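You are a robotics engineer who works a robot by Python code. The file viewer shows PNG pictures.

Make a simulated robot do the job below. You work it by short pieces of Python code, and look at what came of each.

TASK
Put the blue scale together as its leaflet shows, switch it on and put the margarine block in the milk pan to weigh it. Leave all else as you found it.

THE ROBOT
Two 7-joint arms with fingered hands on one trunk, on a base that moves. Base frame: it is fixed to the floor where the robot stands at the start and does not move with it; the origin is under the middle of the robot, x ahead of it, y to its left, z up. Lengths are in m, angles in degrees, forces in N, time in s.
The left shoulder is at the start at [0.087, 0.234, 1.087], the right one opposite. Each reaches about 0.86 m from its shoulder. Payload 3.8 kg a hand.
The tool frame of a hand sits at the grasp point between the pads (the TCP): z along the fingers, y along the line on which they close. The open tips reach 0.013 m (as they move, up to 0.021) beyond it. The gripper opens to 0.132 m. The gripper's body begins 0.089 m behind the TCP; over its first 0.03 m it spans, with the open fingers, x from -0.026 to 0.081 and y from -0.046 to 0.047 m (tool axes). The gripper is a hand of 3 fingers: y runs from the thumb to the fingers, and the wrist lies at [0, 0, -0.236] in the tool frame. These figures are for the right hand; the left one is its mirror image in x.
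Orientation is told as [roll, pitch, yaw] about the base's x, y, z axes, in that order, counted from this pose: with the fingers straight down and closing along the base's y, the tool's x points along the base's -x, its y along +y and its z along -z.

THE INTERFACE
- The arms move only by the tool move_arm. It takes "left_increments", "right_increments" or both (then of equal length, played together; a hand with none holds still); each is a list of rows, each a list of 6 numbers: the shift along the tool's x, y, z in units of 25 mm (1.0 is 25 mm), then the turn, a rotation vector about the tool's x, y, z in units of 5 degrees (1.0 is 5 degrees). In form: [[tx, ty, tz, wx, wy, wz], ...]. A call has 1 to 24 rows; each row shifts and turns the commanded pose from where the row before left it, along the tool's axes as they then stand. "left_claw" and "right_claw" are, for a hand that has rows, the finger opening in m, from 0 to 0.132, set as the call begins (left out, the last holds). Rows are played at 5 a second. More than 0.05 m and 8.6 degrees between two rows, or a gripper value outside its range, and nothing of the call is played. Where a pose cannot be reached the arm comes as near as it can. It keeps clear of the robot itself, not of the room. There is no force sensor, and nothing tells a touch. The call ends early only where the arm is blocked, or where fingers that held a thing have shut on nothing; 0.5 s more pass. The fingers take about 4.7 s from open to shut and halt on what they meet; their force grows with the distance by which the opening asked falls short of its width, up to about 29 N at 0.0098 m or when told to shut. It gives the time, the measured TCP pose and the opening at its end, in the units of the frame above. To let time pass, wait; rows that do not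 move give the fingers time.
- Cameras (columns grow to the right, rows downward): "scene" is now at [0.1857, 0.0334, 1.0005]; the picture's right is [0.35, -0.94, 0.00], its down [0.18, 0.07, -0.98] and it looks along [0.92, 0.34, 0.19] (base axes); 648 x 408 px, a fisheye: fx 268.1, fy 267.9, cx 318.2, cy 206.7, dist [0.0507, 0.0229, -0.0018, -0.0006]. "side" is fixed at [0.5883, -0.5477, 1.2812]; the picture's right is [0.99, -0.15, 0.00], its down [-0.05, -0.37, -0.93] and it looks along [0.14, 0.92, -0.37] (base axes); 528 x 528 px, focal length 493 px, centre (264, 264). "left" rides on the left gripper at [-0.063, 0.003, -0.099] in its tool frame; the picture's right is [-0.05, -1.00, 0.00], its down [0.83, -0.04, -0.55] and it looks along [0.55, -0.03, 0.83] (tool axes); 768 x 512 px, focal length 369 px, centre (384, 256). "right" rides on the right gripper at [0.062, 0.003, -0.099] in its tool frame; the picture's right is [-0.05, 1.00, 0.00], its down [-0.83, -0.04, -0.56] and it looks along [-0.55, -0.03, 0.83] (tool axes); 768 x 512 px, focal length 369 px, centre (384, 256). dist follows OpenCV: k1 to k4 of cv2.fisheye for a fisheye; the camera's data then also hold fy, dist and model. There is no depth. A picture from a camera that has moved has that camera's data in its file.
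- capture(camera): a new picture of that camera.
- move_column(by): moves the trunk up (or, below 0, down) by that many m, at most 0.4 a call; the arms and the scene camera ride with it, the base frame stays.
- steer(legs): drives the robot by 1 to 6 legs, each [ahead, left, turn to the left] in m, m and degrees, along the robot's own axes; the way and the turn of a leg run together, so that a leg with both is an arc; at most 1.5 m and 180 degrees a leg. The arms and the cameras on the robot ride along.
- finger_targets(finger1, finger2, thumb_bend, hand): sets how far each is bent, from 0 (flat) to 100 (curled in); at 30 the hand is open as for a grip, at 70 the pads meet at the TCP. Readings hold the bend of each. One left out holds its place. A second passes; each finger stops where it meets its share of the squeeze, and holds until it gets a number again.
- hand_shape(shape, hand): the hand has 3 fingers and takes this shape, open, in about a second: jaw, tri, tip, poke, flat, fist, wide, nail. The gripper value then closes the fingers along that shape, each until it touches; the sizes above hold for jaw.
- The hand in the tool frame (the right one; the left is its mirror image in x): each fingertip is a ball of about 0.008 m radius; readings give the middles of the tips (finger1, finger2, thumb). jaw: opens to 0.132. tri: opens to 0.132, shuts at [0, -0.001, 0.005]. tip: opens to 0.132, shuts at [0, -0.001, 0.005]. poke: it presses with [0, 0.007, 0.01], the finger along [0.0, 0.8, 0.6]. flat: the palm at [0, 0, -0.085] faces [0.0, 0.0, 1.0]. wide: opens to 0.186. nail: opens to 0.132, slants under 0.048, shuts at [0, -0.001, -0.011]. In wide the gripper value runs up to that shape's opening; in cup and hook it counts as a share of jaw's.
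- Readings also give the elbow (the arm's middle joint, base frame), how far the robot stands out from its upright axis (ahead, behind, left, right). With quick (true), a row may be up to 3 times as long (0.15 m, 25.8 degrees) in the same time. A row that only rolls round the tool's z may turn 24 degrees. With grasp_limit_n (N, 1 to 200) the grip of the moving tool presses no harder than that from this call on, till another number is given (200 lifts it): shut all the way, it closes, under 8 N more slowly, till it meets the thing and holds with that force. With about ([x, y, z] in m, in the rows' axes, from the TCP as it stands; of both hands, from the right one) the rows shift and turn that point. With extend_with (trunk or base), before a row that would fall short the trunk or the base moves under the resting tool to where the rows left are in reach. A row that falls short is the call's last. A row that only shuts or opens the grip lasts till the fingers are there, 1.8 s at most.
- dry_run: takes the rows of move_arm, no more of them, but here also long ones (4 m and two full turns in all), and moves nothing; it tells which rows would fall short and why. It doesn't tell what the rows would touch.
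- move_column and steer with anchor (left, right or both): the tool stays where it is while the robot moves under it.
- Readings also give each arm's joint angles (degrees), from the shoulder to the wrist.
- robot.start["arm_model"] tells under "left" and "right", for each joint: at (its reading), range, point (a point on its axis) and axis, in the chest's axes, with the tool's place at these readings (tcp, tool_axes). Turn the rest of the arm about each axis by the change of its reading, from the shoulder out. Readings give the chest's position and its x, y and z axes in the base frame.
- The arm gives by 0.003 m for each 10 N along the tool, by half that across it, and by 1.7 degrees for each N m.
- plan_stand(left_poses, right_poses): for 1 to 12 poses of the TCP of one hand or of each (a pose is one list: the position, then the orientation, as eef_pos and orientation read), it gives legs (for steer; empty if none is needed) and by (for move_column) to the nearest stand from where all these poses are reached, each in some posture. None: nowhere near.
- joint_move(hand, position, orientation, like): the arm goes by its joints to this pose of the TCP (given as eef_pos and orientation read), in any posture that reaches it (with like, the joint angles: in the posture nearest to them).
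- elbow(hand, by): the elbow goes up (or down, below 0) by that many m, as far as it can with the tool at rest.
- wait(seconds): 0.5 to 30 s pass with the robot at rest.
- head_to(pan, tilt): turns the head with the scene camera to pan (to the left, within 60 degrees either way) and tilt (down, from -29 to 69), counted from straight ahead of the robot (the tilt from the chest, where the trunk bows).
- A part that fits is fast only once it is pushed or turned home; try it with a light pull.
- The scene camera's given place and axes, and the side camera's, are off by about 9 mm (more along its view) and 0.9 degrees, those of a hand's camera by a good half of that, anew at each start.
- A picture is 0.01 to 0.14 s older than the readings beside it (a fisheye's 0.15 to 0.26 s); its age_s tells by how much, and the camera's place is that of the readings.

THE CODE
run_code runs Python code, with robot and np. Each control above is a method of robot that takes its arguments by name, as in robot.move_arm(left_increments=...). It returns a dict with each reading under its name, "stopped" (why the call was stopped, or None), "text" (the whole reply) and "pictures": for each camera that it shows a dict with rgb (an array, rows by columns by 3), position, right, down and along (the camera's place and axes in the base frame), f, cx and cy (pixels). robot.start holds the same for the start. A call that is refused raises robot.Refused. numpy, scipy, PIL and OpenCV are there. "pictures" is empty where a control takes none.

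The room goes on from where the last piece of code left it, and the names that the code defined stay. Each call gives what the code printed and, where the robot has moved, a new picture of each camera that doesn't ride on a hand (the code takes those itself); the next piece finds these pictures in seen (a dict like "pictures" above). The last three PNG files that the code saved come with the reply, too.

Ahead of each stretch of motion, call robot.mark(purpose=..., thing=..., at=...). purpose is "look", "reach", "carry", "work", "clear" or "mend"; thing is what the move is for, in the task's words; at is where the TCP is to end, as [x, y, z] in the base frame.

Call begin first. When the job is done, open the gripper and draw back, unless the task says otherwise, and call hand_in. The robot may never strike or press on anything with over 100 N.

Request:
begin()

```text
The code runs in /workdir/runs/start0.
time: 0.0
left_eef_pos: [0.4512, 0.4117, 1.0788]
left_orientation: [-0.1, 0.1, 0.1]
left_opening: 0.1317
left_shape: jaw
left_bend: [30.0, 30.0, 30.0]
left_fingertips: [[-0.0117, 0.0742, 0.0051], [0.0123, 0.0738, 0.0044], [0.0002, -0.0754, 0.0035]]
left_joint angles: [114.0, 97.3, -56.6, 94.1, -71.8, 115.2, -60.1]
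left_elbow: [0.2076, 0.52, 1.1807]
right_eef_pos: [0.4331, -0.0703, 1.0285]
right_orientation: [0.0, 0.1, 0.1]
right_opening: 0.1316
right_shape: jaw
right_bend: [30.0, 30.0, 30.0]
right_fingertips: [[0.0123, 0.0739, 0.0044], [-0.012, 0.074, 0.005], [0.0002, -0.0753, 0.0042]]
right_joint angles: [114.7, 48.4, -47.5, 105.4, 104.0, -115.0, -3.1]
right_elbow: [0.3909, -0.3328, 1.136]
trunk travel left (down, up): [-0.38, 0.102]
robot x, y, heading: [0.0008, -0.0026, -0.2]
stands out: [0.539, 0.28, 0.586, 0.404]
chest position: [0.0401, -0.0, 1.079]
chest axes: [[0.8967, 0.0, -0.4426], [0.0, 1.0, 0.0], [0.4426, 0.0, 0.8967]]
head pan, tilt: [20.4, -10.9]
at 0 s; pictures: scene, side
```

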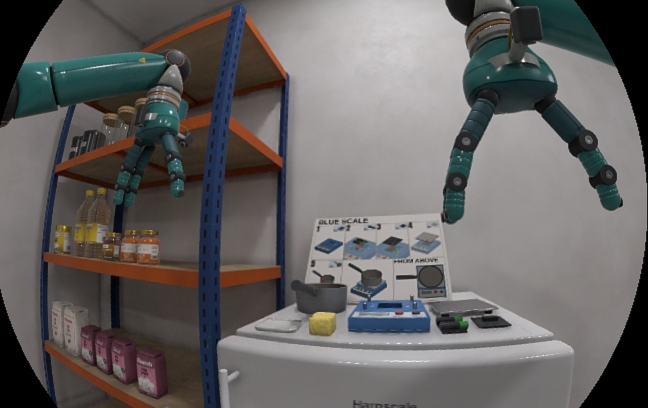

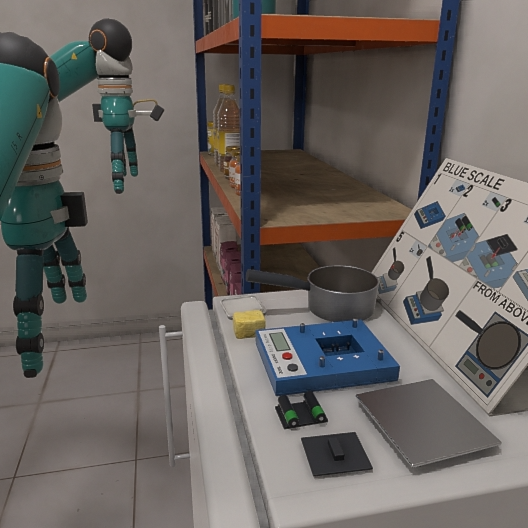

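```python
from PIL import Image
import cv2, json
print(robot.start.keys())
for k,v in robot.start['pictures'].items():
    print(k,{a:b for a,b in v.items() if a!='rgb'})
print(robot.start['arm_model'])
def save(img,name,crop=None,s=1):
    if crop: img=img[crop[1]:crop[3],crop[0]:crop[2]]
    if s!=1: img=cv2.resize(img,None,fx=s,fy=s,interpolation=cv2.INTER_CUBIC)
    Image.fromarray(img).save(name)
P0=robot.start['pictures']
save(P0['scene']['rgb'],'a.png',(240,200,540,350),5)
save(P0['side']['rgb'],'b.png',(200,140,528,490),4)
r=robot.capture(camera='right'); print(r['text']); pr=r['pictures']['right']
l=robot.capture(camera='left'); pl=l['pictures']['left']
save(np.vstack([pr['rgb'],pl['rgb']]),'c.png')
```

```text
dict_keys(['stopped', 'text', 'time', 'left_eef_pos', 'left_orientation', 'left_opening', 'left_shape', 'left_bend', 'left_fingertips', 'left_joint angles', 'left_elbow', 'right_eef_pos', 'right_orientation', 'right_opening', 'right_shape', 'right_bend', 'right_fingertips', 'right_joint angles', 'right_elbow', 'trunk travel left (down, up)', 'robot x, y, heading', 'stands out', 'chest position', 'chest axes', 'head pan, tilt', 'pictures', 'arm_model'])
scene {'position': array([0.1857, 0.0334, 1.0005]), 'right': array([ 0.3481, -0.9375,  0.    ]), 'down': array([ 0.1775,  0.0659, -0.9819]), 'along': array([0.9205, 0.3418, 0.1893]), 'f': 268.1, 'cx': 318.2, 'cy': 206.7, 'fy': 267.9, 'dist': array([ 0.0507,  0.0229, -0.0018, -0.0006]), 'model': 'fisheye', 'age_s': 0.17}
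right {'position': array([ 0.3709, -0.0668,  1.1287]), 'right': array([5.330e-02, 9.985e-01, 6.000e-04]), 'down': array([ 0.8302, -0.0446,  0.5557]), 'along': array([ 0.555 , -0.0291, -0.8313]), 'f': 369.4, 'cx': 384.0, 'cy': 256.0, 'age_s': 0.034}
left {'position': array([0.5125, 0.4143, 1.1794]), 'right': array([ 0.0537, -0.9986,  0.0011]), 'down': array([-0.8305, -0.044 ,  0.5552]), 'along': array([-0.5544, -0.0308, -0.8317]), 'f': 369.4, 'cx': 384.0, 'cy': 256.0, 'age_s': 0.039}
side {'position': array([ 0.5883, -0.5477,  1.2812]), 'right': array([ 0.9893, -0.1457,  0.    ]), 'down': array([-0.0538, -0.3656, -0.9292]), 'along': array([ 0.1354,  0.9193, -0.3695]), 'f': 492.8, 'cx': 264.0, 'cy': 264.0, 'age_s': 0.025}
{'left': {'at': [113.96, 97.25, -56.63, 94.13, -71.78, 115.16, -60.07], 'range': [[-66.0, 170.0], [-23.0, 147.0], [-147.0, 147.0], [2.0, 144.0], [-164.0, 164.0], [-115.0, 115.0], [-172.0, 172.0]], 'point': [[0.02, 0.1739, 0.0], [0.0386, 0.2344, 0.0274], [0.0539, 0.3234, 0.062], [0.1051, 0.5198, 0.1652], [0.16, 0.5032, 0.2468], [0.2643, 0.4121, 0.3944], [0.2886, 0.4121, 0.3451]], 'axis': [[0.0, -0.9553, -0.2955], [-0.4062, -0.27, 0.873], [-0.1577, -0.9203, -0.358], [0.8343, 0.0698, -0.5468], [-0.5155, 0.4502, -0.7291], [0.4464, 0.8674, 0.2201], [-0.4429, 0.0004, 0.8966]], 'slides': [False, False, False, False, False, False, False], 'tcp': [0.369, 0.412, 0.1825], 'tool_axes': [[-0.8966, -0.0015, -0.4429], [-0.0012, 1.0, -0.0011], [0.4429, -0.0004, -0.8966]]}, 'right': {'at': [114.72, 48.36, -47.53, 105.38, 104.04, -115.04, -3.05], 'range': [[-66.0, 170.0], [-23.0, 147.0], [-147.0, 147.0], [2.0, 144.0], [-164.0, 164.0], [-115.0, 115.0], [-172.0, 172.0]], 'point': [[0.02, -0.1739, 0.0], [0.0385, -0.2344, 0.0276], [0.1137, -0.272, 0.0755], [0.291, -0.3351, 0.2035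], [0.3, -0.2535, 0.2601], [0.2708, -0.0704, 0.3412], [0.2952, -0.0704, 0.2919]], 'axis': [[0.0, -0.9553, 0.2955], [0.4181, -0.2684, -0.8678], [0.7772, -0.3888, 0.4947], [-0.6259, -0.3971, 0.6712], [-0.144, 0.9047, 0.401], [0.8954, -0.0533, 0.442], [0.4426, 0.0, -0.8967]], 'slides': [False, False, False, False, False, False, False], 'tcp': [0.3754, -0.0704, 0.1293], 'tool_axes': [[-0.8967, 0.0001, -0.4426], [0.0001, 1.0, 0.0001], [0.4426, 0.0, -0.8967]]}}
taken
at 0 s; pictures: a.png, b.png, c.png
```

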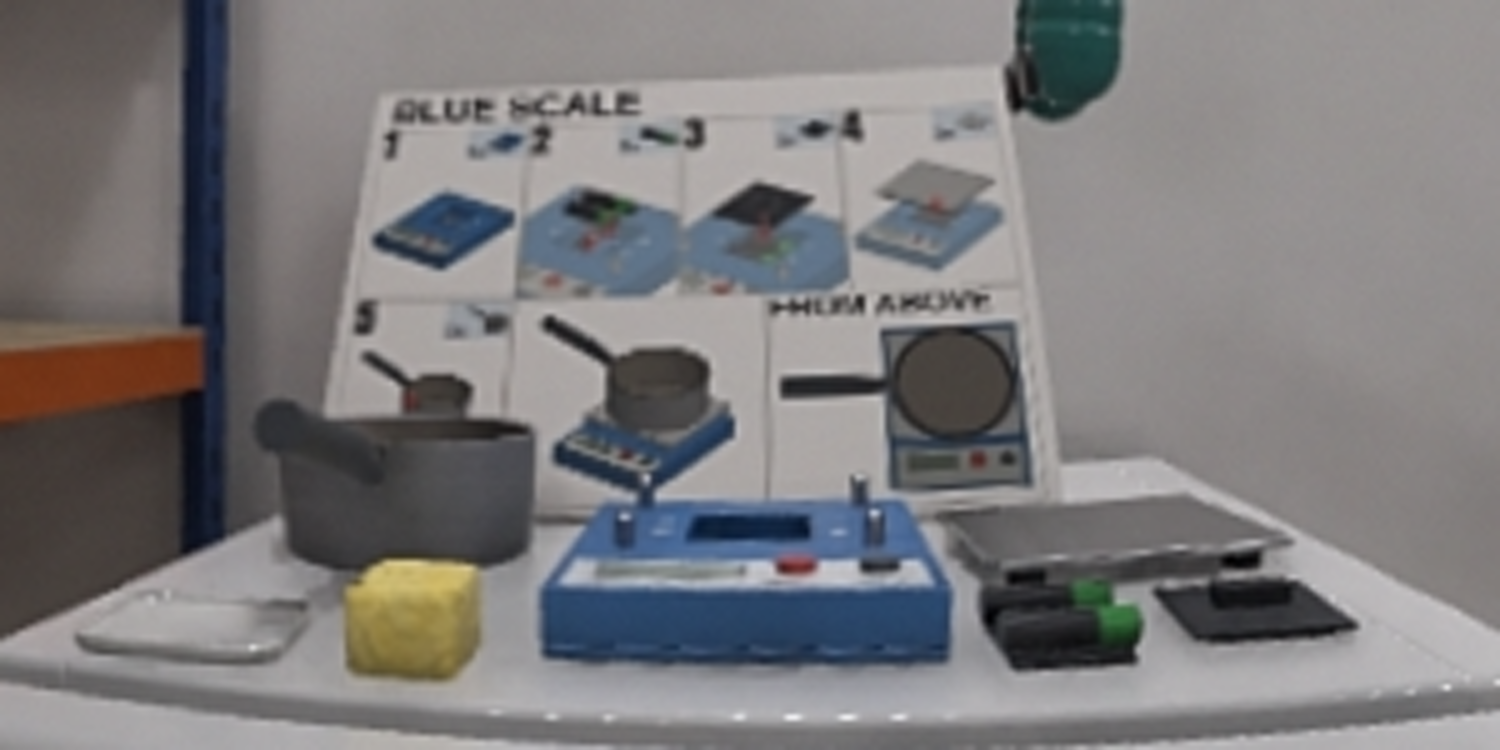

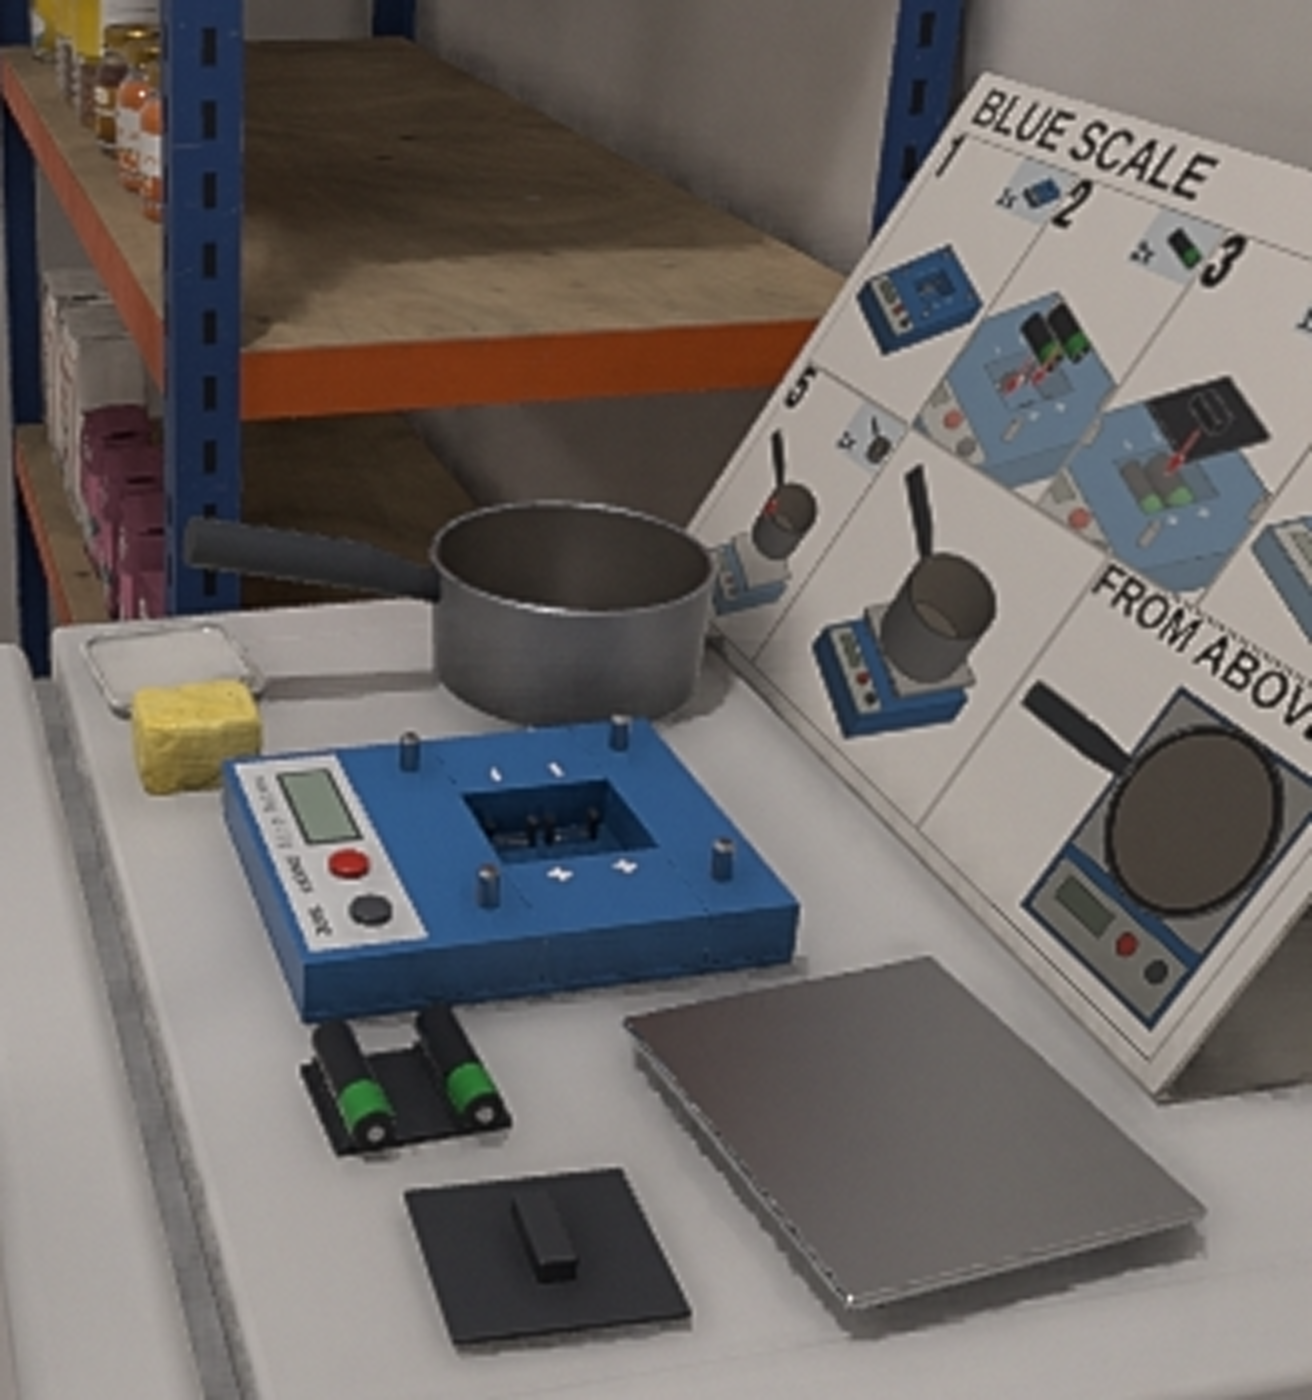

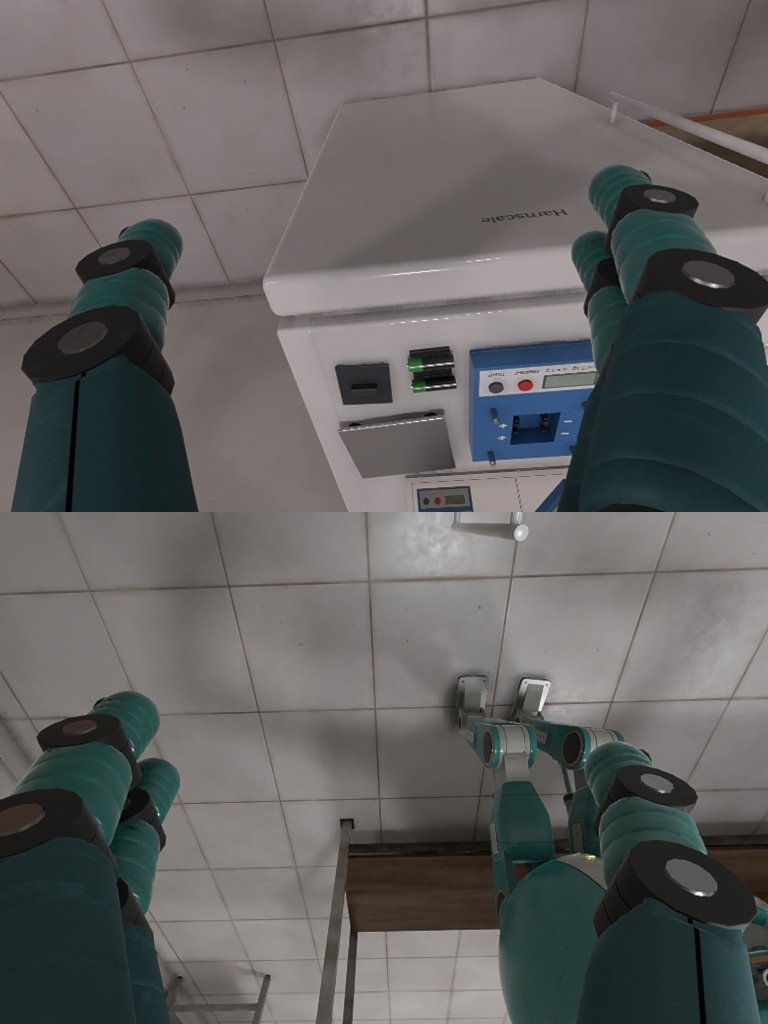

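```python
from scipy.spatial.transform import Rotation as Rot, Slerp
def ray(p,u,v):
    if p.get('model')=='fisheye':
        K=np.array([[p['f'],0,p['cx']],[0,p['fy'],p['cy']],[0,0,1.]])
        x,y=cv2.fisheye.undistortPoints(np.array([[[u,v]]],float),K,np.array(p['dist']))[0,0]
    else:
        x=(u-p['cx'])/p['f']; y=(v-p['cy'])/p['f']
    d=x*np.array(p['right'])+y*np.array(p['down'])+np.array(p['along'])
    return np.array(p['position']),d/np.linalg.norm(d)
def proj(p,X):
    X=np.atleast_2d(X)-np.array(p['position'])
    c=np.stack([X@p['right'],X@p['down'],X@p['along']],1)
    if p.get('model')=='fisheye':
        K=np.array([[p['f'],0,p['cx']],[0,p['fy'],p['cy']],[0,0,1.]])
        return cv2.fisheye.distortPoints((c[:,:2]/c[:,2:])[None].copy(),K,np.array(p['dist']))[0]
    return np.stack([p['cx']+p['f']*c[:,0]/c[:,2],p['cy']+p['f']*c[:,1]/c[:,2]],1)
def tri(*obs):
    A=np.zeros((3,3));b=np.zeros(3);R=[]
    for p,u,v in obs:
        o,d=ray(p,u,v);M=np.eye(3)-np.outer(d,d);A+=M;b+=M@o;R.append((o,M))
    X=np.linalg.solve(A,b)
    return X,[round(float(np.linalg.norm(M@(X-o))),4) for o,M in R]
def onz(p,u,v,z):
    o,d=ray(p,u,v);return o+d*(z-o[2])/d[2]
np.set_printoptions(precision=4,suppress=True,linewidth=150)
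def zoom(p,name,crop,s,step=10,gain=1.0):
    img=p['rgb'] if isinstance(p,dict) else p
    im=img[crop[1]:crop[3],crop[0]:crop[2]]
    im=cv2.resize(im,None,fx=s,fy=s,interpolation=cv2.INTER_CUBIC).copy()
    if gain!=1: im=(255*(im/255.)**(1/gain)).astype(np.uint8)
    for u in range((crop[0]//step+1)*step,crop[2],step):
        x=int((u-crop[0]+.5)*s); cv2.line(im,(x,0),(x,8),(255,255,0),1); cv2.putText(im,str(u),(x-12,20),0,.4,(255,255,0),1)
    for v in range((crop[1]//step+1)*step,crop[3],step):
        y=int((v-crop[1]+.5)*s); cv2.line(im,(0,y),(8,y),(255,255,0),1); cv2.putText(im,str(v),(10,y+4),0,.4,(255,255,0),1)
    Image.fromarray(im).save(name)
    return lambda x,y:(crop[0]+(x+.5)/s-.5,crop[1]+(y+.5)/s-.5)
za=zoom(P0['side'],'a.png',(210,250,510,490),5,20)
zb=zoom(pr,'b.png',(320,320,620,512),5,20,1.3)
zc=zoom(P0['scene'],'c.png',(305,210,455,305),10,20)
```

```text
at 0 s; pictures: a.png, b.png, c.png
```

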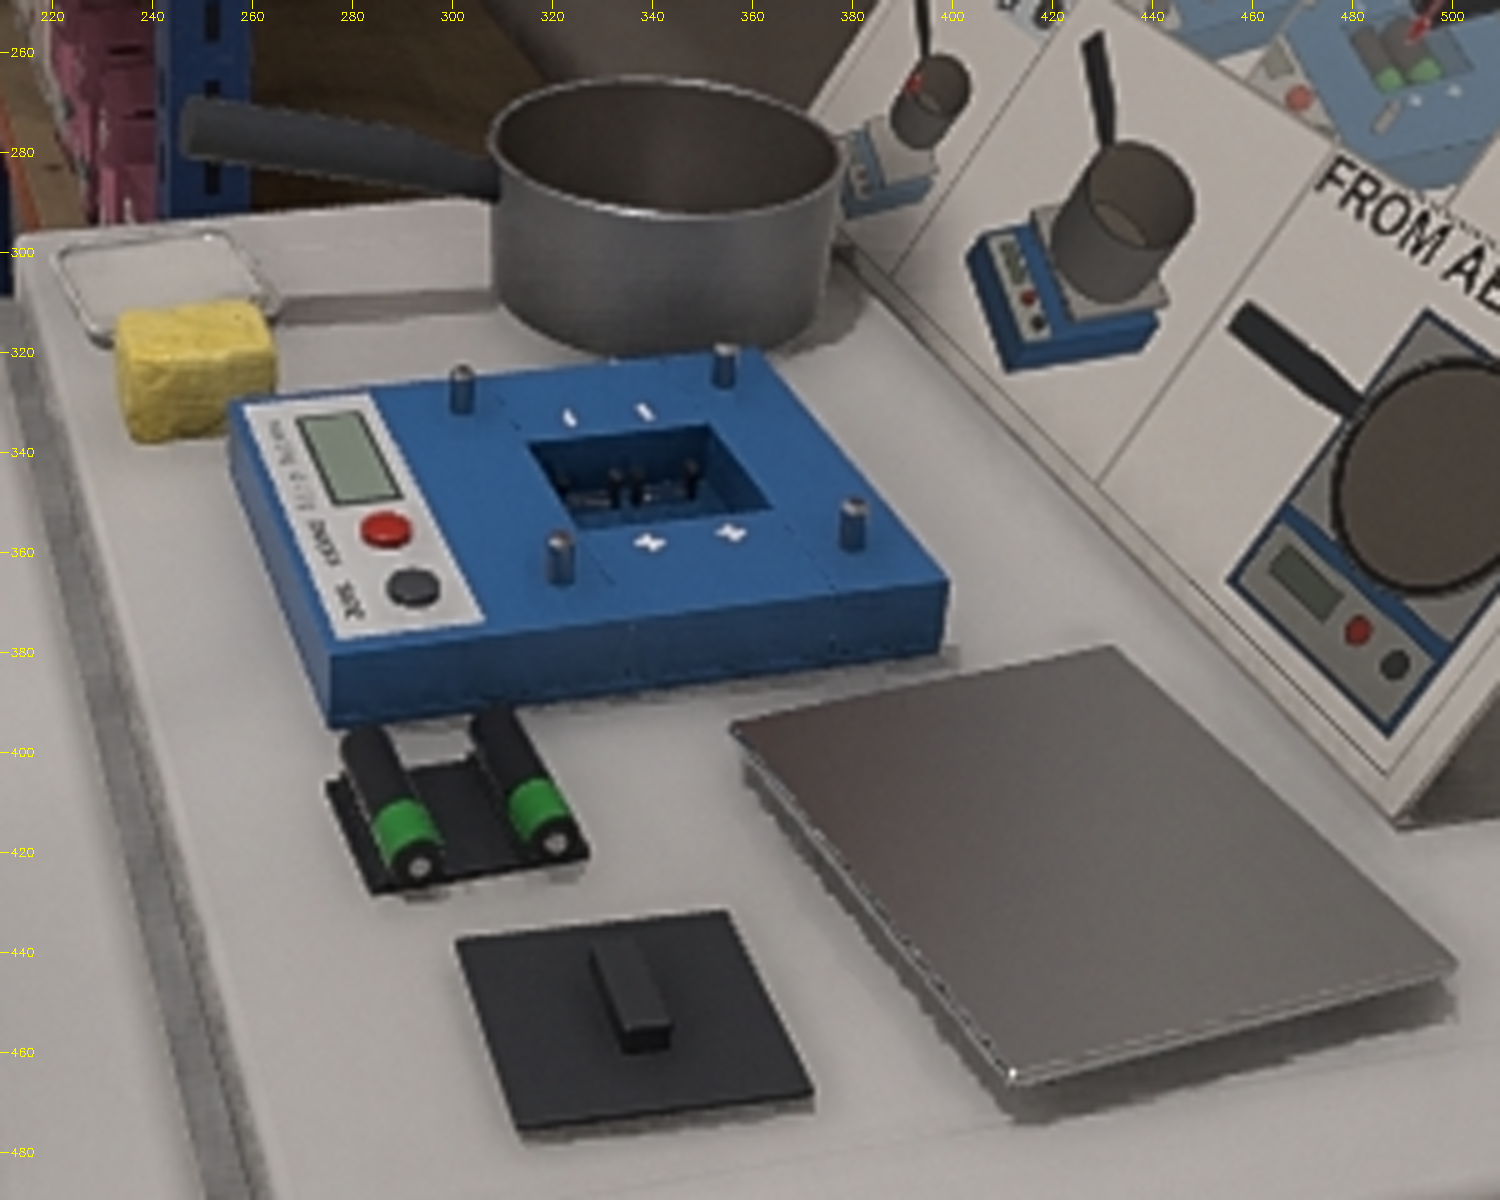

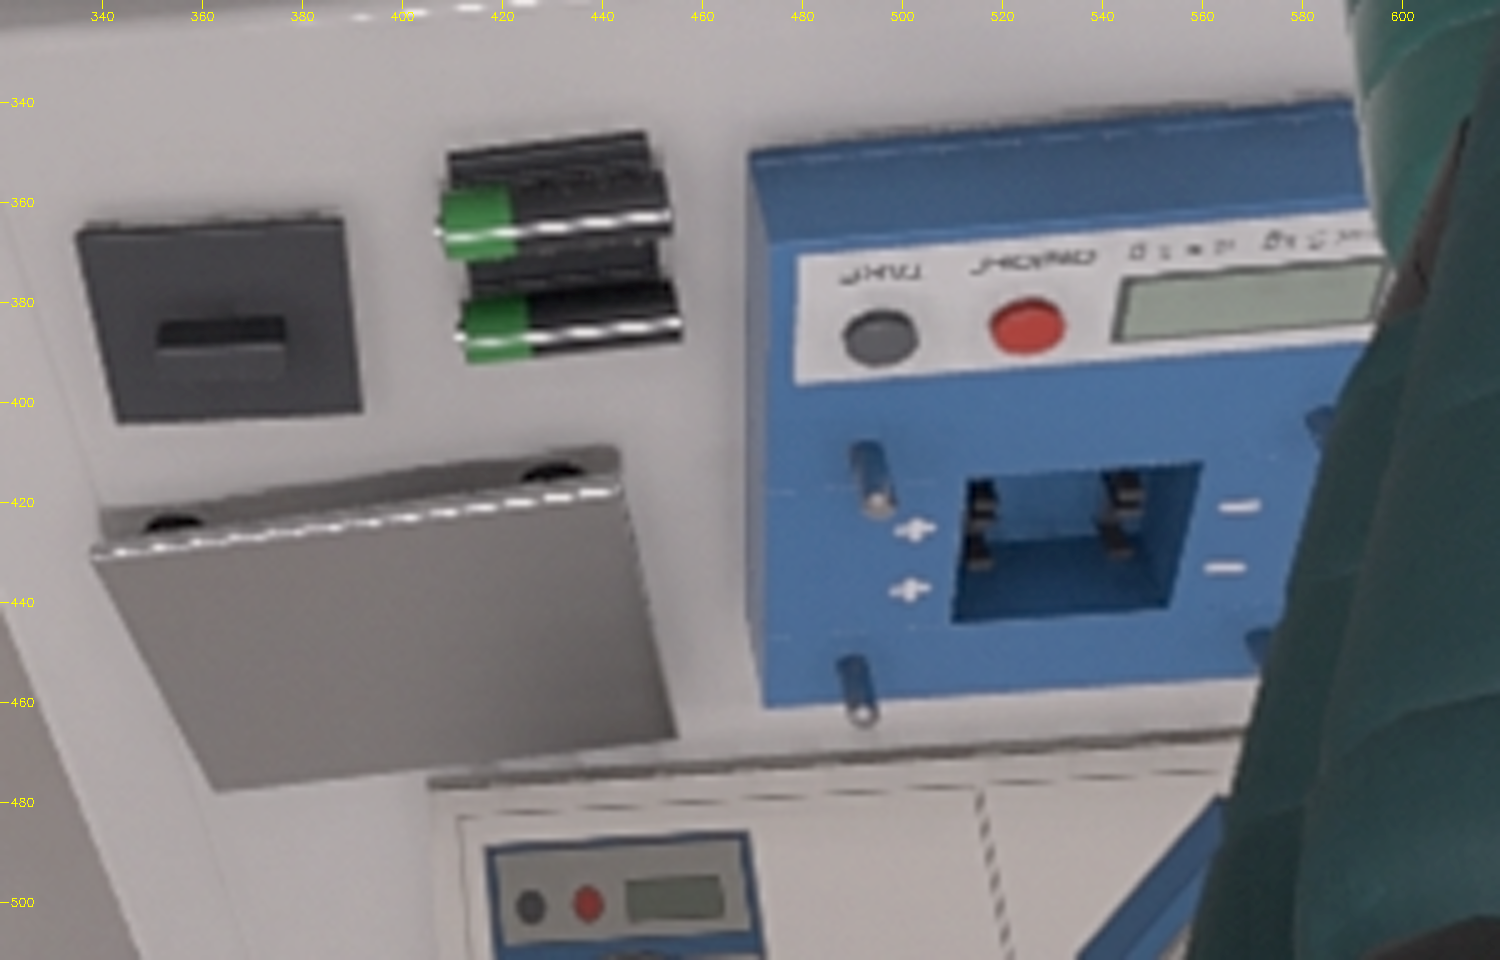

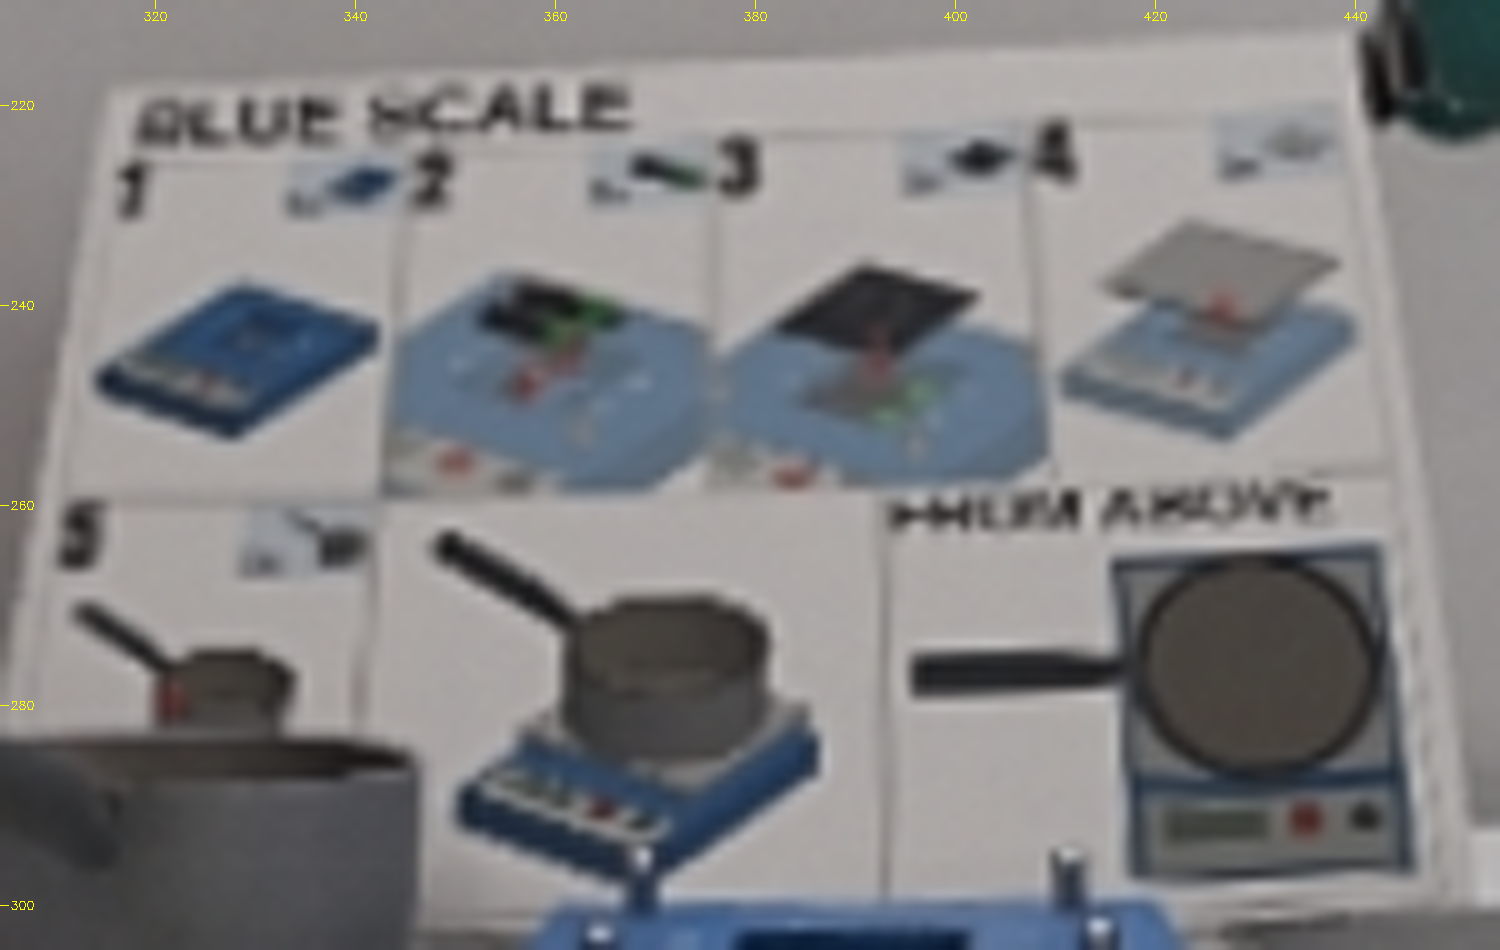

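```python
S0=P0['side'];C0=P0['scene']
zs=lambda x,y:(240+(x+.5)/5-.5,200+(y+.5)/5-.5)
pts={
'scale FR top':((329,655),(772,243),(950,590)),
'scale FR bot':((331,728),(749,152),(948,660)),
'scale BR top':((949,578),(765,708),(903,503)),
'scale FL top':((229,402),None,(542,590)),
'red':((386,526),(1028,328),(796,563)),
'grey':((414,585),(881,341),(880,563)),
'pinFR top':((560,540),(878,505),(875,513)),
'pinBR top':((854,505),(863,713),(859,479)),
'pinFL top':((462,372),None,(624,513)),
'pinBL top':((725,350),None,(646,479)),
'bay FR':((577,530),(967,478),None),
'bay BR':((773,510),(951,623),None),
'bay BL':((710,425),(1168,607),None),
'bay FL':((526,442),(1204,461),None),
'cover FR':((520,1129),(77,233),(1197,637)),
'cover FL':((456,940),(343,219),None),
'cover BL':((726,910),(363,412),(1157,586)),
'cover BR':((814,1093),(117,423),None),
'plate FR':((1013,1078),(92,552),None),
'plate FL':((730,724),(620,487),(980,556)),
'plate BL':((1112,645),(678,738),None),
'plate BR':((1458,962),(215,792),None),
'bat1 +':((420,866),(437,228),None),
'bat2 +':((555,843),(458,335),None),
}
pts['cover FR']=((520,1129),(77,233),(1356,626))
pts['cover FL']=((456,940),(343,219),(1197,637))
for k,(a,b,c) in pts.items():
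    obs=[(S0,*za(*a))]
    if b: obs.append((pr,*zb(*b)))
    if c: obs.append((C0,*zs(*c)))
    print(k,*tri(*obs), tri(*obs[:2])[0])
```

```text
scale FR top [0.6828 0.0084 0.885 ] [0.0033, 0.0064, 0.0041] [0.6847 0.0113 0.8798]
scale FR bot [0.6836 0.0088 0.8599] [0.0036, 0.0061, 0.0033] [0.6853 0.0114 0.8553]
scale BR top [0.8659 0.0215 0.8853] [0.0025, 0.0071, 0.0063] [0.8696 0.0243 0.8789]
scale FL top [0.6778 0.1559 0.8854] [0.002, 0.002] [0.6778 0.1559 0.8854]
red [0.7093 0.0643 0.8887] [0.0032, 0.0072, 0.0051] [0.7113 0.0669 0.8833]
grey [0.7113 0.0331 0.8886] [0.0032, 0.0067, 0.0047] [0.7136 0.036  0.8832]
pinFR top [0.7538 0.0347 0.8996] [0.0028, 0.0071, 0.0059] [0.7565 0.0375 0.8935]
pinBR top [0.8436 0.0418 0.8995] [0.0028, 0.008, 0.0076] [0.8471 0.0443 0.8927]
pinFL top [0.751  0.1381 0.9021] [0.0036, 0.0036] [0.751  0.1381 0.9021]
pinBL top [0.8401 0.1431 0.9025] [0.0054, 0.0054] [0.8401 0.1431 0.9025]
bay FR [0.7689 0.0626 0.8799] [0.0038, 0.0038] [0.7689 0.0626 0.8799]
bay BR [0.8316 0.0675 0.8787] [0.0033, 0.0033] [0.8316 0.0675 0.8787]
bay BL [0.8291 0.121  0.8778] [0.0034, 0.0034] [0.8291 0.121  0.8778]
bay FL [0.7667 0.1166 0.879 ] [0.0038, 0.0038] [0.7667 0.1166 0.879 ]
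cover FR [ 0.6998 -0.1411  0.8618] [0.0041, 0.007, 0.0049] [ 0.7027 -0.1374  0.8555]
cover FL [ 0.6984 -0.0813  0.862 ] [0.0043, 0.0068, 0.0042] [ 0.7011 -0.0775  0.8562]
cover BL [ 0.7668 -0.0804  0.864 ] [0.0035, 0.008, 0.0059] [ 0.7708 -0.0762  0.8562]
cover BR [ 0.7719 -0.1367  0.8558] [0.0034, 0.0034] [ 0.7719 -0.1367  0.8558]
plate FR [ 0.814  -0.1471  0.8638] [0.0036, 0.0036] [ 0.814  -0.1471  0.8638]
plate FL [ 0.79   -0.0142  0.8713] [0.0032, 0.0082, 0.0093] [ 0.7919 -0.0142  0.8645]
plate BL [0.9128 0.0062 0.8643] [0.0031, 0.0031] [0.9128 0.0062 0.8643]
plate BR [ 0.9358 -0.1267  0.864 ] [0.0027, 0.0027] [ 0.9358 -0.1267  0.864 ]
bat1 + [ 0.6964 -0.057   0.863 ] [0.0038, 0.0038] [ 0.6964 -0.057   0.863 ]
bat2 + [ 0.7327 -0.0532  0.8631] [0.0034, 0.0034] [ 0.7327 -0.0532  0.8631]
at 0 s; pictures: none, as the robot has not moved
```

```python
zd=zoom(S0,'a.png',(140,120,528,528),3,20)
ze=zoom(C0,'b.png',(160,180,600,408),3,20)
for k,(a,c) in {'pan handle end':((185,127),(283,425)),'marg top':((195,328),(413,572)),'pan rim ctr':((665,146),(410,428))}.items():
    print(k,tri((S0,*za(*a)),(C0,*zs(*c))))
print('fridge', onz(pr,266,283,0.85),onz(pr,570,270,0.85),onz(S0,182,303,0.85),onz(S0,207,527,0.85))
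print('leaflet bottom',onz(S0,*za(1400,822),0.852),onz(S0,*za(845,255),0.852),onz(pr,*zb(428,785),0.852))
R_=[[0.70,-0.035,0.865,0,0,93],[0.8,0.09,0.87,0,0,93],[0.735,-0.11,0.865,0,0,91],[0.865,-0.07,0.86,0,0,99],[0.8,0.09,0.96,0,0,93],[0.71,0.065,0.89,0,0,93]]
print(robot.plan_stand(right_poses=R_)['text'])
L_=[[0.72,0.28,0.92,0,0,-10],[0.8,0.2,0.97,0,0,-87],[0.67,0.21,0.87,0,0,0],[0.8,0.09,0.93,0,0,0]]
print(robot.plan_stand(right_poses=R_,left_poses=L_)['text'])
```

```text
pan handle end (array([0.6752, 0.2597, 0.9425]), [0.0047, 0.0047])
marg top (array([0.6722, 0.2044, 0.8893]), [0.0033, 0.0033])
pan rim ctr (array([0.8562, 0.2698, 0.9218]), [0.007, 0.007])
fridge [ 0.5819 -0.1906  0.85  ] [0.5819 0.0956 0.85  ] [0.5557 0.3425 0.85  ] [ 0.5844 -0.1785  0.85  ]
leaflet bottom [ 0.9646 -0.06    0.852 ] [0.9421 0.2923 0.852 ] [ 0.9548 -0.0659  0.852 ]
legs: [[0.225, 0.075, 0.0], [0.0, 0.0, 15.0]]
by: 0.0
legs: [[0.225, 0.075, 0.0]]
by: 0.0
at 0 s; pictures: scene, side, a.png, b.png
```

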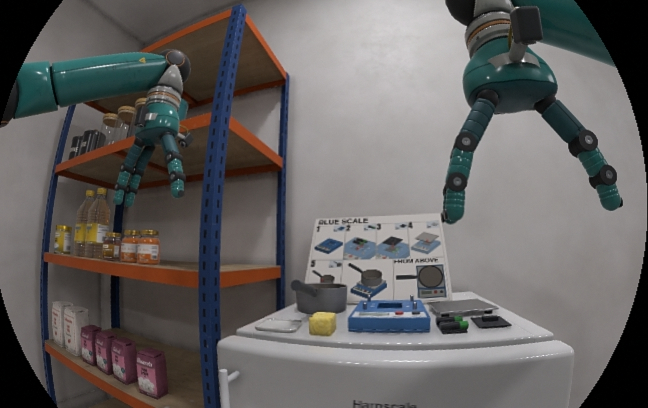

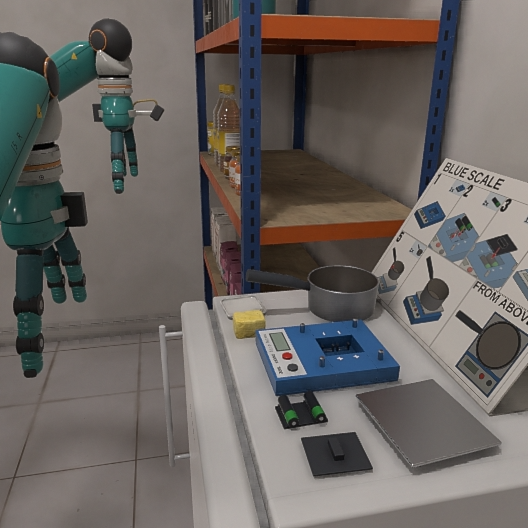

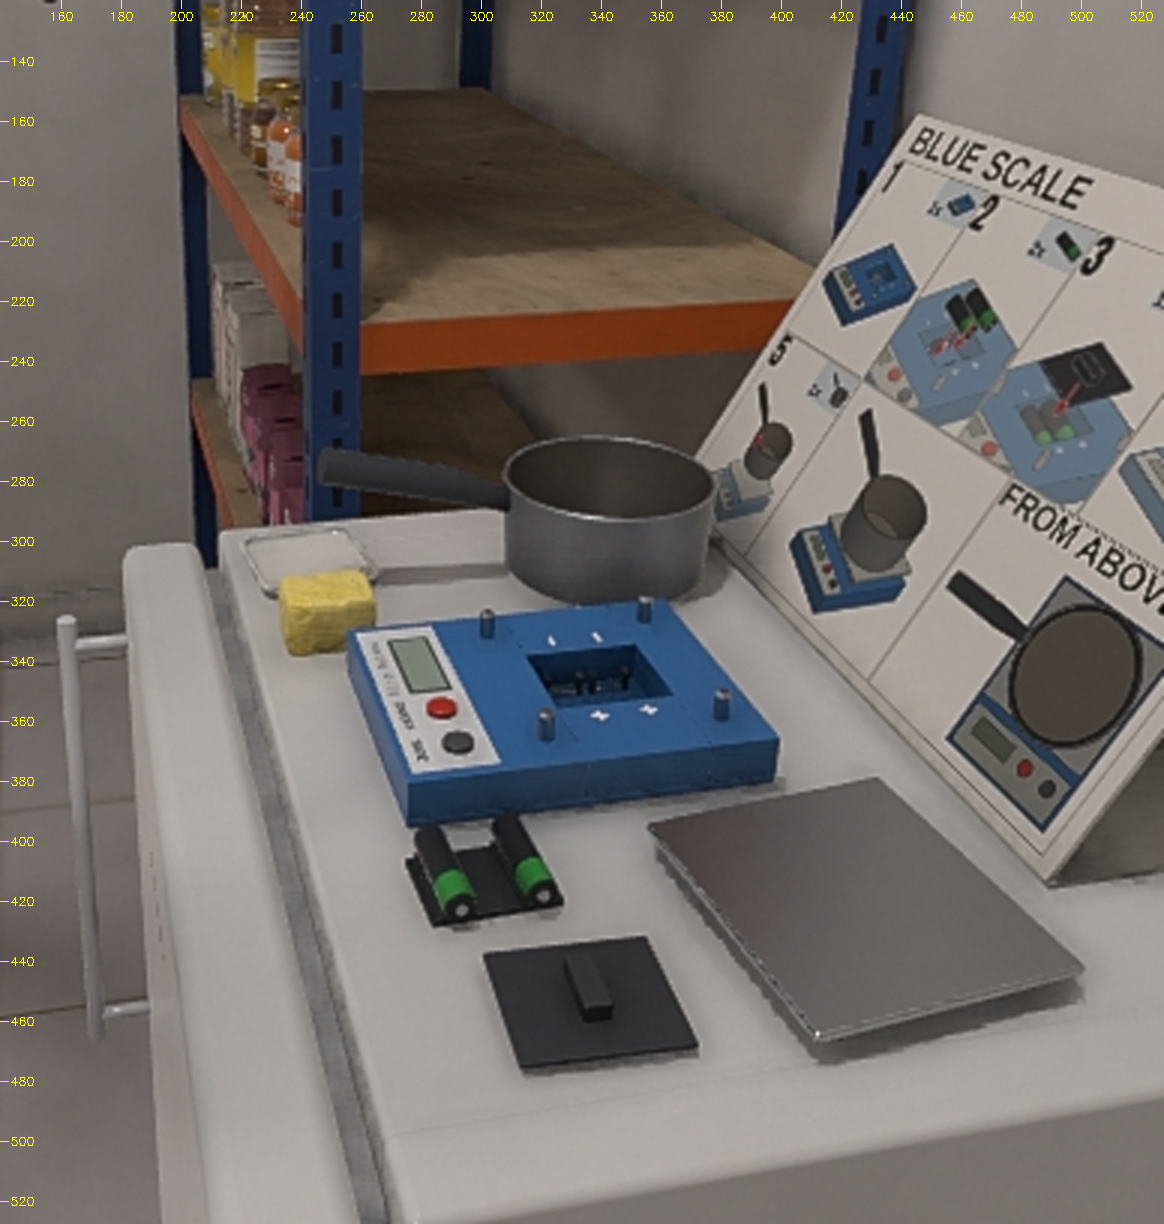

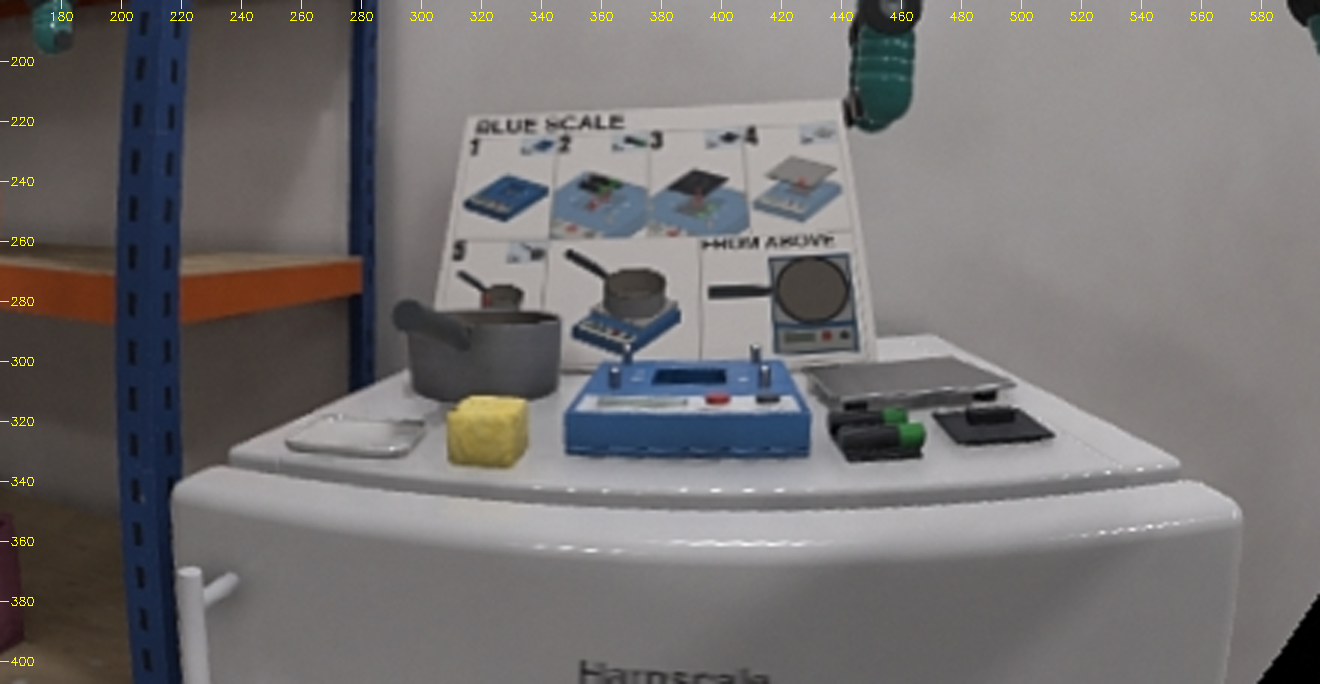

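```python
print('post',tri((S0,*zd(360,322)),(C0,*ze(181,278))))
print('post2',tri((S0,*zd(303,312)),(C0,*ze(118,276))))
print('handle',tri((S0,*zd(66,620)),(C0,*ze(190,570))))
print('leaflet TL',tri((S0,*zd(918,114)),(C0,*ze(468,116))))
print('fridge corner',tri((S0,*zd(127,550)),(C0,*ze(177,486))))
print('feet',onz(pl,472,164,0.02),onz(pl,535,166,0.02), 'knee',onz(pl,510,210,0.4),onz(pl,560,345,0.75))
R0=np.array([[-1,0,0],[0,1,0],[0,0,-1.]])
def o2R(o): return Rot.from_euler('xyz',o,degrees=True).as_matrix()@R0
def R2o(R): return Rot.from_matrix(R@R0.T).as_euler('xyz',degrees=True)
AM=robot.start['arm_model']
def fk(h,q,cp,cA):
    m=AM[h];R=np.eye(3);t=np.zeros(3);P=[]
    for i in range(7):
        p=np.array(m['point'][i]);a=np.array(m['axis'][i]);a/=np.linalg.norm(a)
        P.append(R@p+t)
        Ri=Rot.from_rotvec(a*np.radians(q[i]-m['at'][i])).as_matrix()
        t=R@(p-Ri@p)+t;R=R@Ri
    C=np.array(cA).T
    return cp+C@(R@np.array(m['tcp'])+t), C@R@np.array(m['tool_axes']).T, [cp+C@x for x in P]
s=robot.start
print(fk('right',s['right_joint angles'],np.array(s['chest position']),s['chest axes']))
from scipy.optimize import least_squares
def ik(h,pos,o,q0,cp,cA):
    Rt=o2R(o);rg=np.array(AM[h]['range'])
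    def f(q):
        p,R,_=fk(h,q,cp,cA)
        return np.r_[(p-pos)*100,Rot.from_matrix(R@Rt.T).as_rotvec()*30,(q-q0)*0.002]
    r=least_squares(f,np.clip(q0,rg[:,0]+.1,rg[:,1]-.1),bounds=(rg[:,0],rg[:,1]))
    return r.x,np.linalg.norm(r.fun[:6]),fk(h,r.x,cp,cA)[2][3]
for by in (0.03,0.08):
  cp=np.array(s['chest position'])+[0.29,by,0]
  for yaw in (93,-87):
    q=np.array(s['right_joint angles'])
    for p in R_:
        q,e,el=ik('right',np.array(p[:3]),[0,0,yaw],q,cp,s['chest axes']);print(by,yaw,p[:3],q.round(),round(e,2),el)
```

```text
post (array([0.7323, 0.5055, 0.9532]), [0.0049, 0.0049])
post2 (array([0.6927, 0.5423, 0.9526]), [0.0059, 0.0059])
handle (array([0.5149, 0.3156, 0.8164]), [0.0006, 0.0006])
leaflet TL (array([1.0798, 0.3698, 1.1297]), [0.0131, 0.0131])
fridge corner (array([0.5552, 0.3574, 0.8447]), [0.0017, 0.0017])
feet [0.1122 0.1062 0.02  ] [ 0.1165 -0.0994  0.02  ] knee [0.138  0.0976 0.4   ] [0.0637 0.0959 0.75  ]
(array([ 0.4342, -0.0705,  1.0289]), array([[-1.    , -0.    ,  0.0009],
       [-0.0001,  1.    ,  0.001 ],
       [-0.0009,  0.001 , -1.    ]]), [array([ 0.058 , -0.1739,  1.0701]), array([ 0.0868, -0.2344,  1.0867]), array([ 0.1754, -0.2721,  1.0964]), array([ 0.391 , -0.3353,  1.1326]), array([ 0.4242, -0.2538,  1.1795]), array([ 0.4339, -0.0707,  1.2652]), array([ 0.4341, -0.0706,  1.2102])])
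0.03 93 [0.7, -0.035, 0.865] [  99.   48.  -58.  119.   88. -101.  -92.] 0.0 [ 0.6739 -0.3273  1.0442]
0.03 93 [0.8, 0.09, 0.87] [ 110.   25.  -63.   79.   83.  -99. -107.] 0.0 [ 0.6993 -0.1881  1.0624]
0.03 93 [0.735, -0.11, 0.865] [  95.   61.  -57.  118.   89.  -98. -106.] 0.0 [ 0.641  -0.3906  1.0585]
0.03 93 [0.865, -0.07, 0.86] [ 103.   45.  -62.   82.   84.  -97. -125.] 0.0 [ 0.6837 -0.3051  1.0606]
0.03 93 [0.8, 0.09, 0.96] [ 119.   26.  -60.   76.   90. -105. -108.] 0.0 [ 0.6984 -0.1799  1.1172]
0.03 93 [0.71, 0.065, 0.89] [ 109.   32.  -62.  103.   88. -102.  -89.] 0.0 [ 0.6992 -0.2278  1.0666]
0.03 -87 [0.7, -0.035, 0.865] [  96.   47.  -55.  119.   86. -104.   87.] 0.0 [ 0.6729 -0.324   1.0291]
0.03 -87 [0.8, 0.09, 0.87] [ 108.   25.  -61.   79.   81. -101.   72.] 0.0 [ 0.6984 -0.1862  1.0529]
0.03 -87 [0.735, -0.11, 0.865] [  92.   59.  -53.  117.   88. -101.   74.] 0.0 [ 0.6411 -0.3881  1.0441]
0.03 -87 [0.865, -0.07, 0.86] [ 101.   44.  -58.   82.   82. -100.   55.] 0.0 [ 0.6834 -0.3033  1.0508]
0.03 -87 [0.8, 0.09, 0.96] [ 117.   25.  -57.   76.   87. -108.   72.] 0.0 [ 0.6989 -0.1772  1.1078]
0.03 -87 [0.71, 0.065, 0.89] [ 106.   31.  -59.  103.   86. -105.   91.] 0.0 [ 0.6983 -0.2247  1.0527]
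0.08 93 [0.7, -0.035, 0.865] [  94.   57.  -55.  123.   89. -101.  -97.] 0.0 [ 0.6501 -0.3243  1.0447]
0.08 93 [0.8, 0.09, 0.87] [ 106.   33.  -61.   87.   83. -101. -108.] 0.0 [ 0.6976 -0.1862  1.0551]
0.08 93 [0.735, -0.11, 0.865] [  91.   69.  -54.  120.   90.  -97. -112.] 0.0 [ 0.61   -0.3792  1.0648]
0.08 93 [0.865, -0.07, 0.86] [ 100.   52.  -59.   85.   85.  -98. -129.] 0.0 [ 0.6688 -0.2926  1.0593]
0.08 93 [0.8, 0.09, 0.96] [ 116.   34.  -59.   84.   91. -106. -108.] 0.0 [ 0.6988 -0.1783  1.1116]
0.08 93 [0.71, 0.065, 0.89] [ 105.   41.  -60.  111.   90. -102.  -91.] 0.0 [ 0.6917 -0.2269  1.064 ]
0.08 -87 [0.7, -0.035, 0.865] [  93.   56.  -53.  123.   88. -103.   83.] 0.0 [ 0.6499 -0.3227  1.0364]
0.08 -87 [0.8, 0.09, 0.87] [ 105.   33.  -60.   87.   82. -102.   72.] 0.0 [ 0.6971 -0.185   1.0493]
0.08 -87 [0.735, -0.11, 0.865] [ 89.  68. -51. 120.  90. -99.  68.] 0.0 [ 0.6103 -0.3782  1.0569]
0.08 -87 [0.865, -0.07, 0.86] [ 99.  51. -57.  85.  83. -99.  51.] 0.0 [ 0.6687 -0.2916  1.0535]
0.08 -87 [0.8, 0.09, 0.96] [ 115.   34.  -57.   84.   90. -108.   72.] 0.0 [ 0.6993 -0.1767  1.1057]
0.08 -87 [0.71, 0.065, 0.89] [ 104.   40.  -58.  111.   89. -104.   89.] 0.0 [ 0.6915 -0.2251  1.0557]
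at 0 s; pictures: none, as the robot has not moved
```

```python
last=dict(robot.start)
def upd(r,show=True):
    global last
    last.update({k:v for k,v in r.items() if k not in('pictures',)})
    if show:
        print('t',r.get('time'),'stopped:',r['stopped'])
        for h in('left','right'):
            print(h,last[h+'_eef_pos'],last[h+'_orientation'],last[h+'_opening'],last[h+'_bend'],last[h+'_joint angles'])
    return r
def cur(h): return np.array(last[h+'_eef_pos'],float),o2R(last[h+'_orientation'])
def path_rows(p0,R0_,wps,n=None,v=0.035,w=7.0,ease=True):
    Ps=[np.array(p0)]+[np.array(p,float) for p,o in wps]
    Rs=[R0_]+[o2R(o) if np.shape(o)==(3,) else o for p,o in wps]
    c=[max(np.linalg.norm(Ps[i+1]-Ps[i])/v,np.degrees(Rot.from_matrix(Rs[i].T@Rs[i+1]).magnitude())/w,1e-6) for i in range(len(wps))]
    T=np.r_[0,np.cumsum(c)]
    if n is None: n=int(min(24,max(1,np.ceil(T[-1]+(1.5 if ease and T[-1]>1 else 0)))))
    wt=np.ones(n)
    if ease and n>=3: wt[0]=wt[-1]=.45
    if ease and n>=6: wt[1]=wt[-2]=.8
    ts=np.clip(np.cumsum(wt)/wt.sum()*T[-1],0,T[-1])
    sl=Slerp(T,Rot.from_matrix(Rs));Ps=np.array(Ps)
    rows=[];p,R=Ps[0],Rs[0]
    for t in ts:
        pn=np.array([np.interp(t,T,Ps[:,k]) for k in range(3)]);Rn=sl(t).as_matrix()
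        rows.append(np.r_[R.T@(pn-p)/0.025,np.degrees(Rot.from_matrix(R.T@Rn).as_rotvec())/5].tolist());p,R=pn,Rn
    return rows
def go(h,wps,claw=None,n=None,v=0.035,w=7.0,pad=0,start=None,ease=True,show=True,**kw):
    p,R=start if start is not None else cur(h)
    rows=path_rows(p,R,wps,n,v,w,ease)+[[0]*6]*pad
    a={h+'_increments':rows}
    if claw is not None: a[h+'_claw']=claw
    return upd(robot.move_arm(**a,**kw),show)
def cap(c): return robot.capture(camera=c)['pictures'][c]
rl=path_rows(*cur('left'),[([0.32,0.23,1.02],[0,0,0])],n=14)
rr=path_rows(*cur('right'),[([0.45,-0.075,1.0],[0,0,93])],n=14)
print(robot.dry_run(left_increments=rl,right_increments=rr)['text'])
```

```text
every row is in reach
left fingertips at the last pose, as now bent (base frame): [[0.332, 0.305, 1.016], [0.308, 0.305, 1.016], [0.32, 0.156, 1.016]]
right fingertips at the last pose, as now bent (base frame): [[0.377, -0.091, 0.995], [0.376, -0.067, 0.995], [0.526, -0.071, 0.997]]
at 0 s; pictures: scene, side
```

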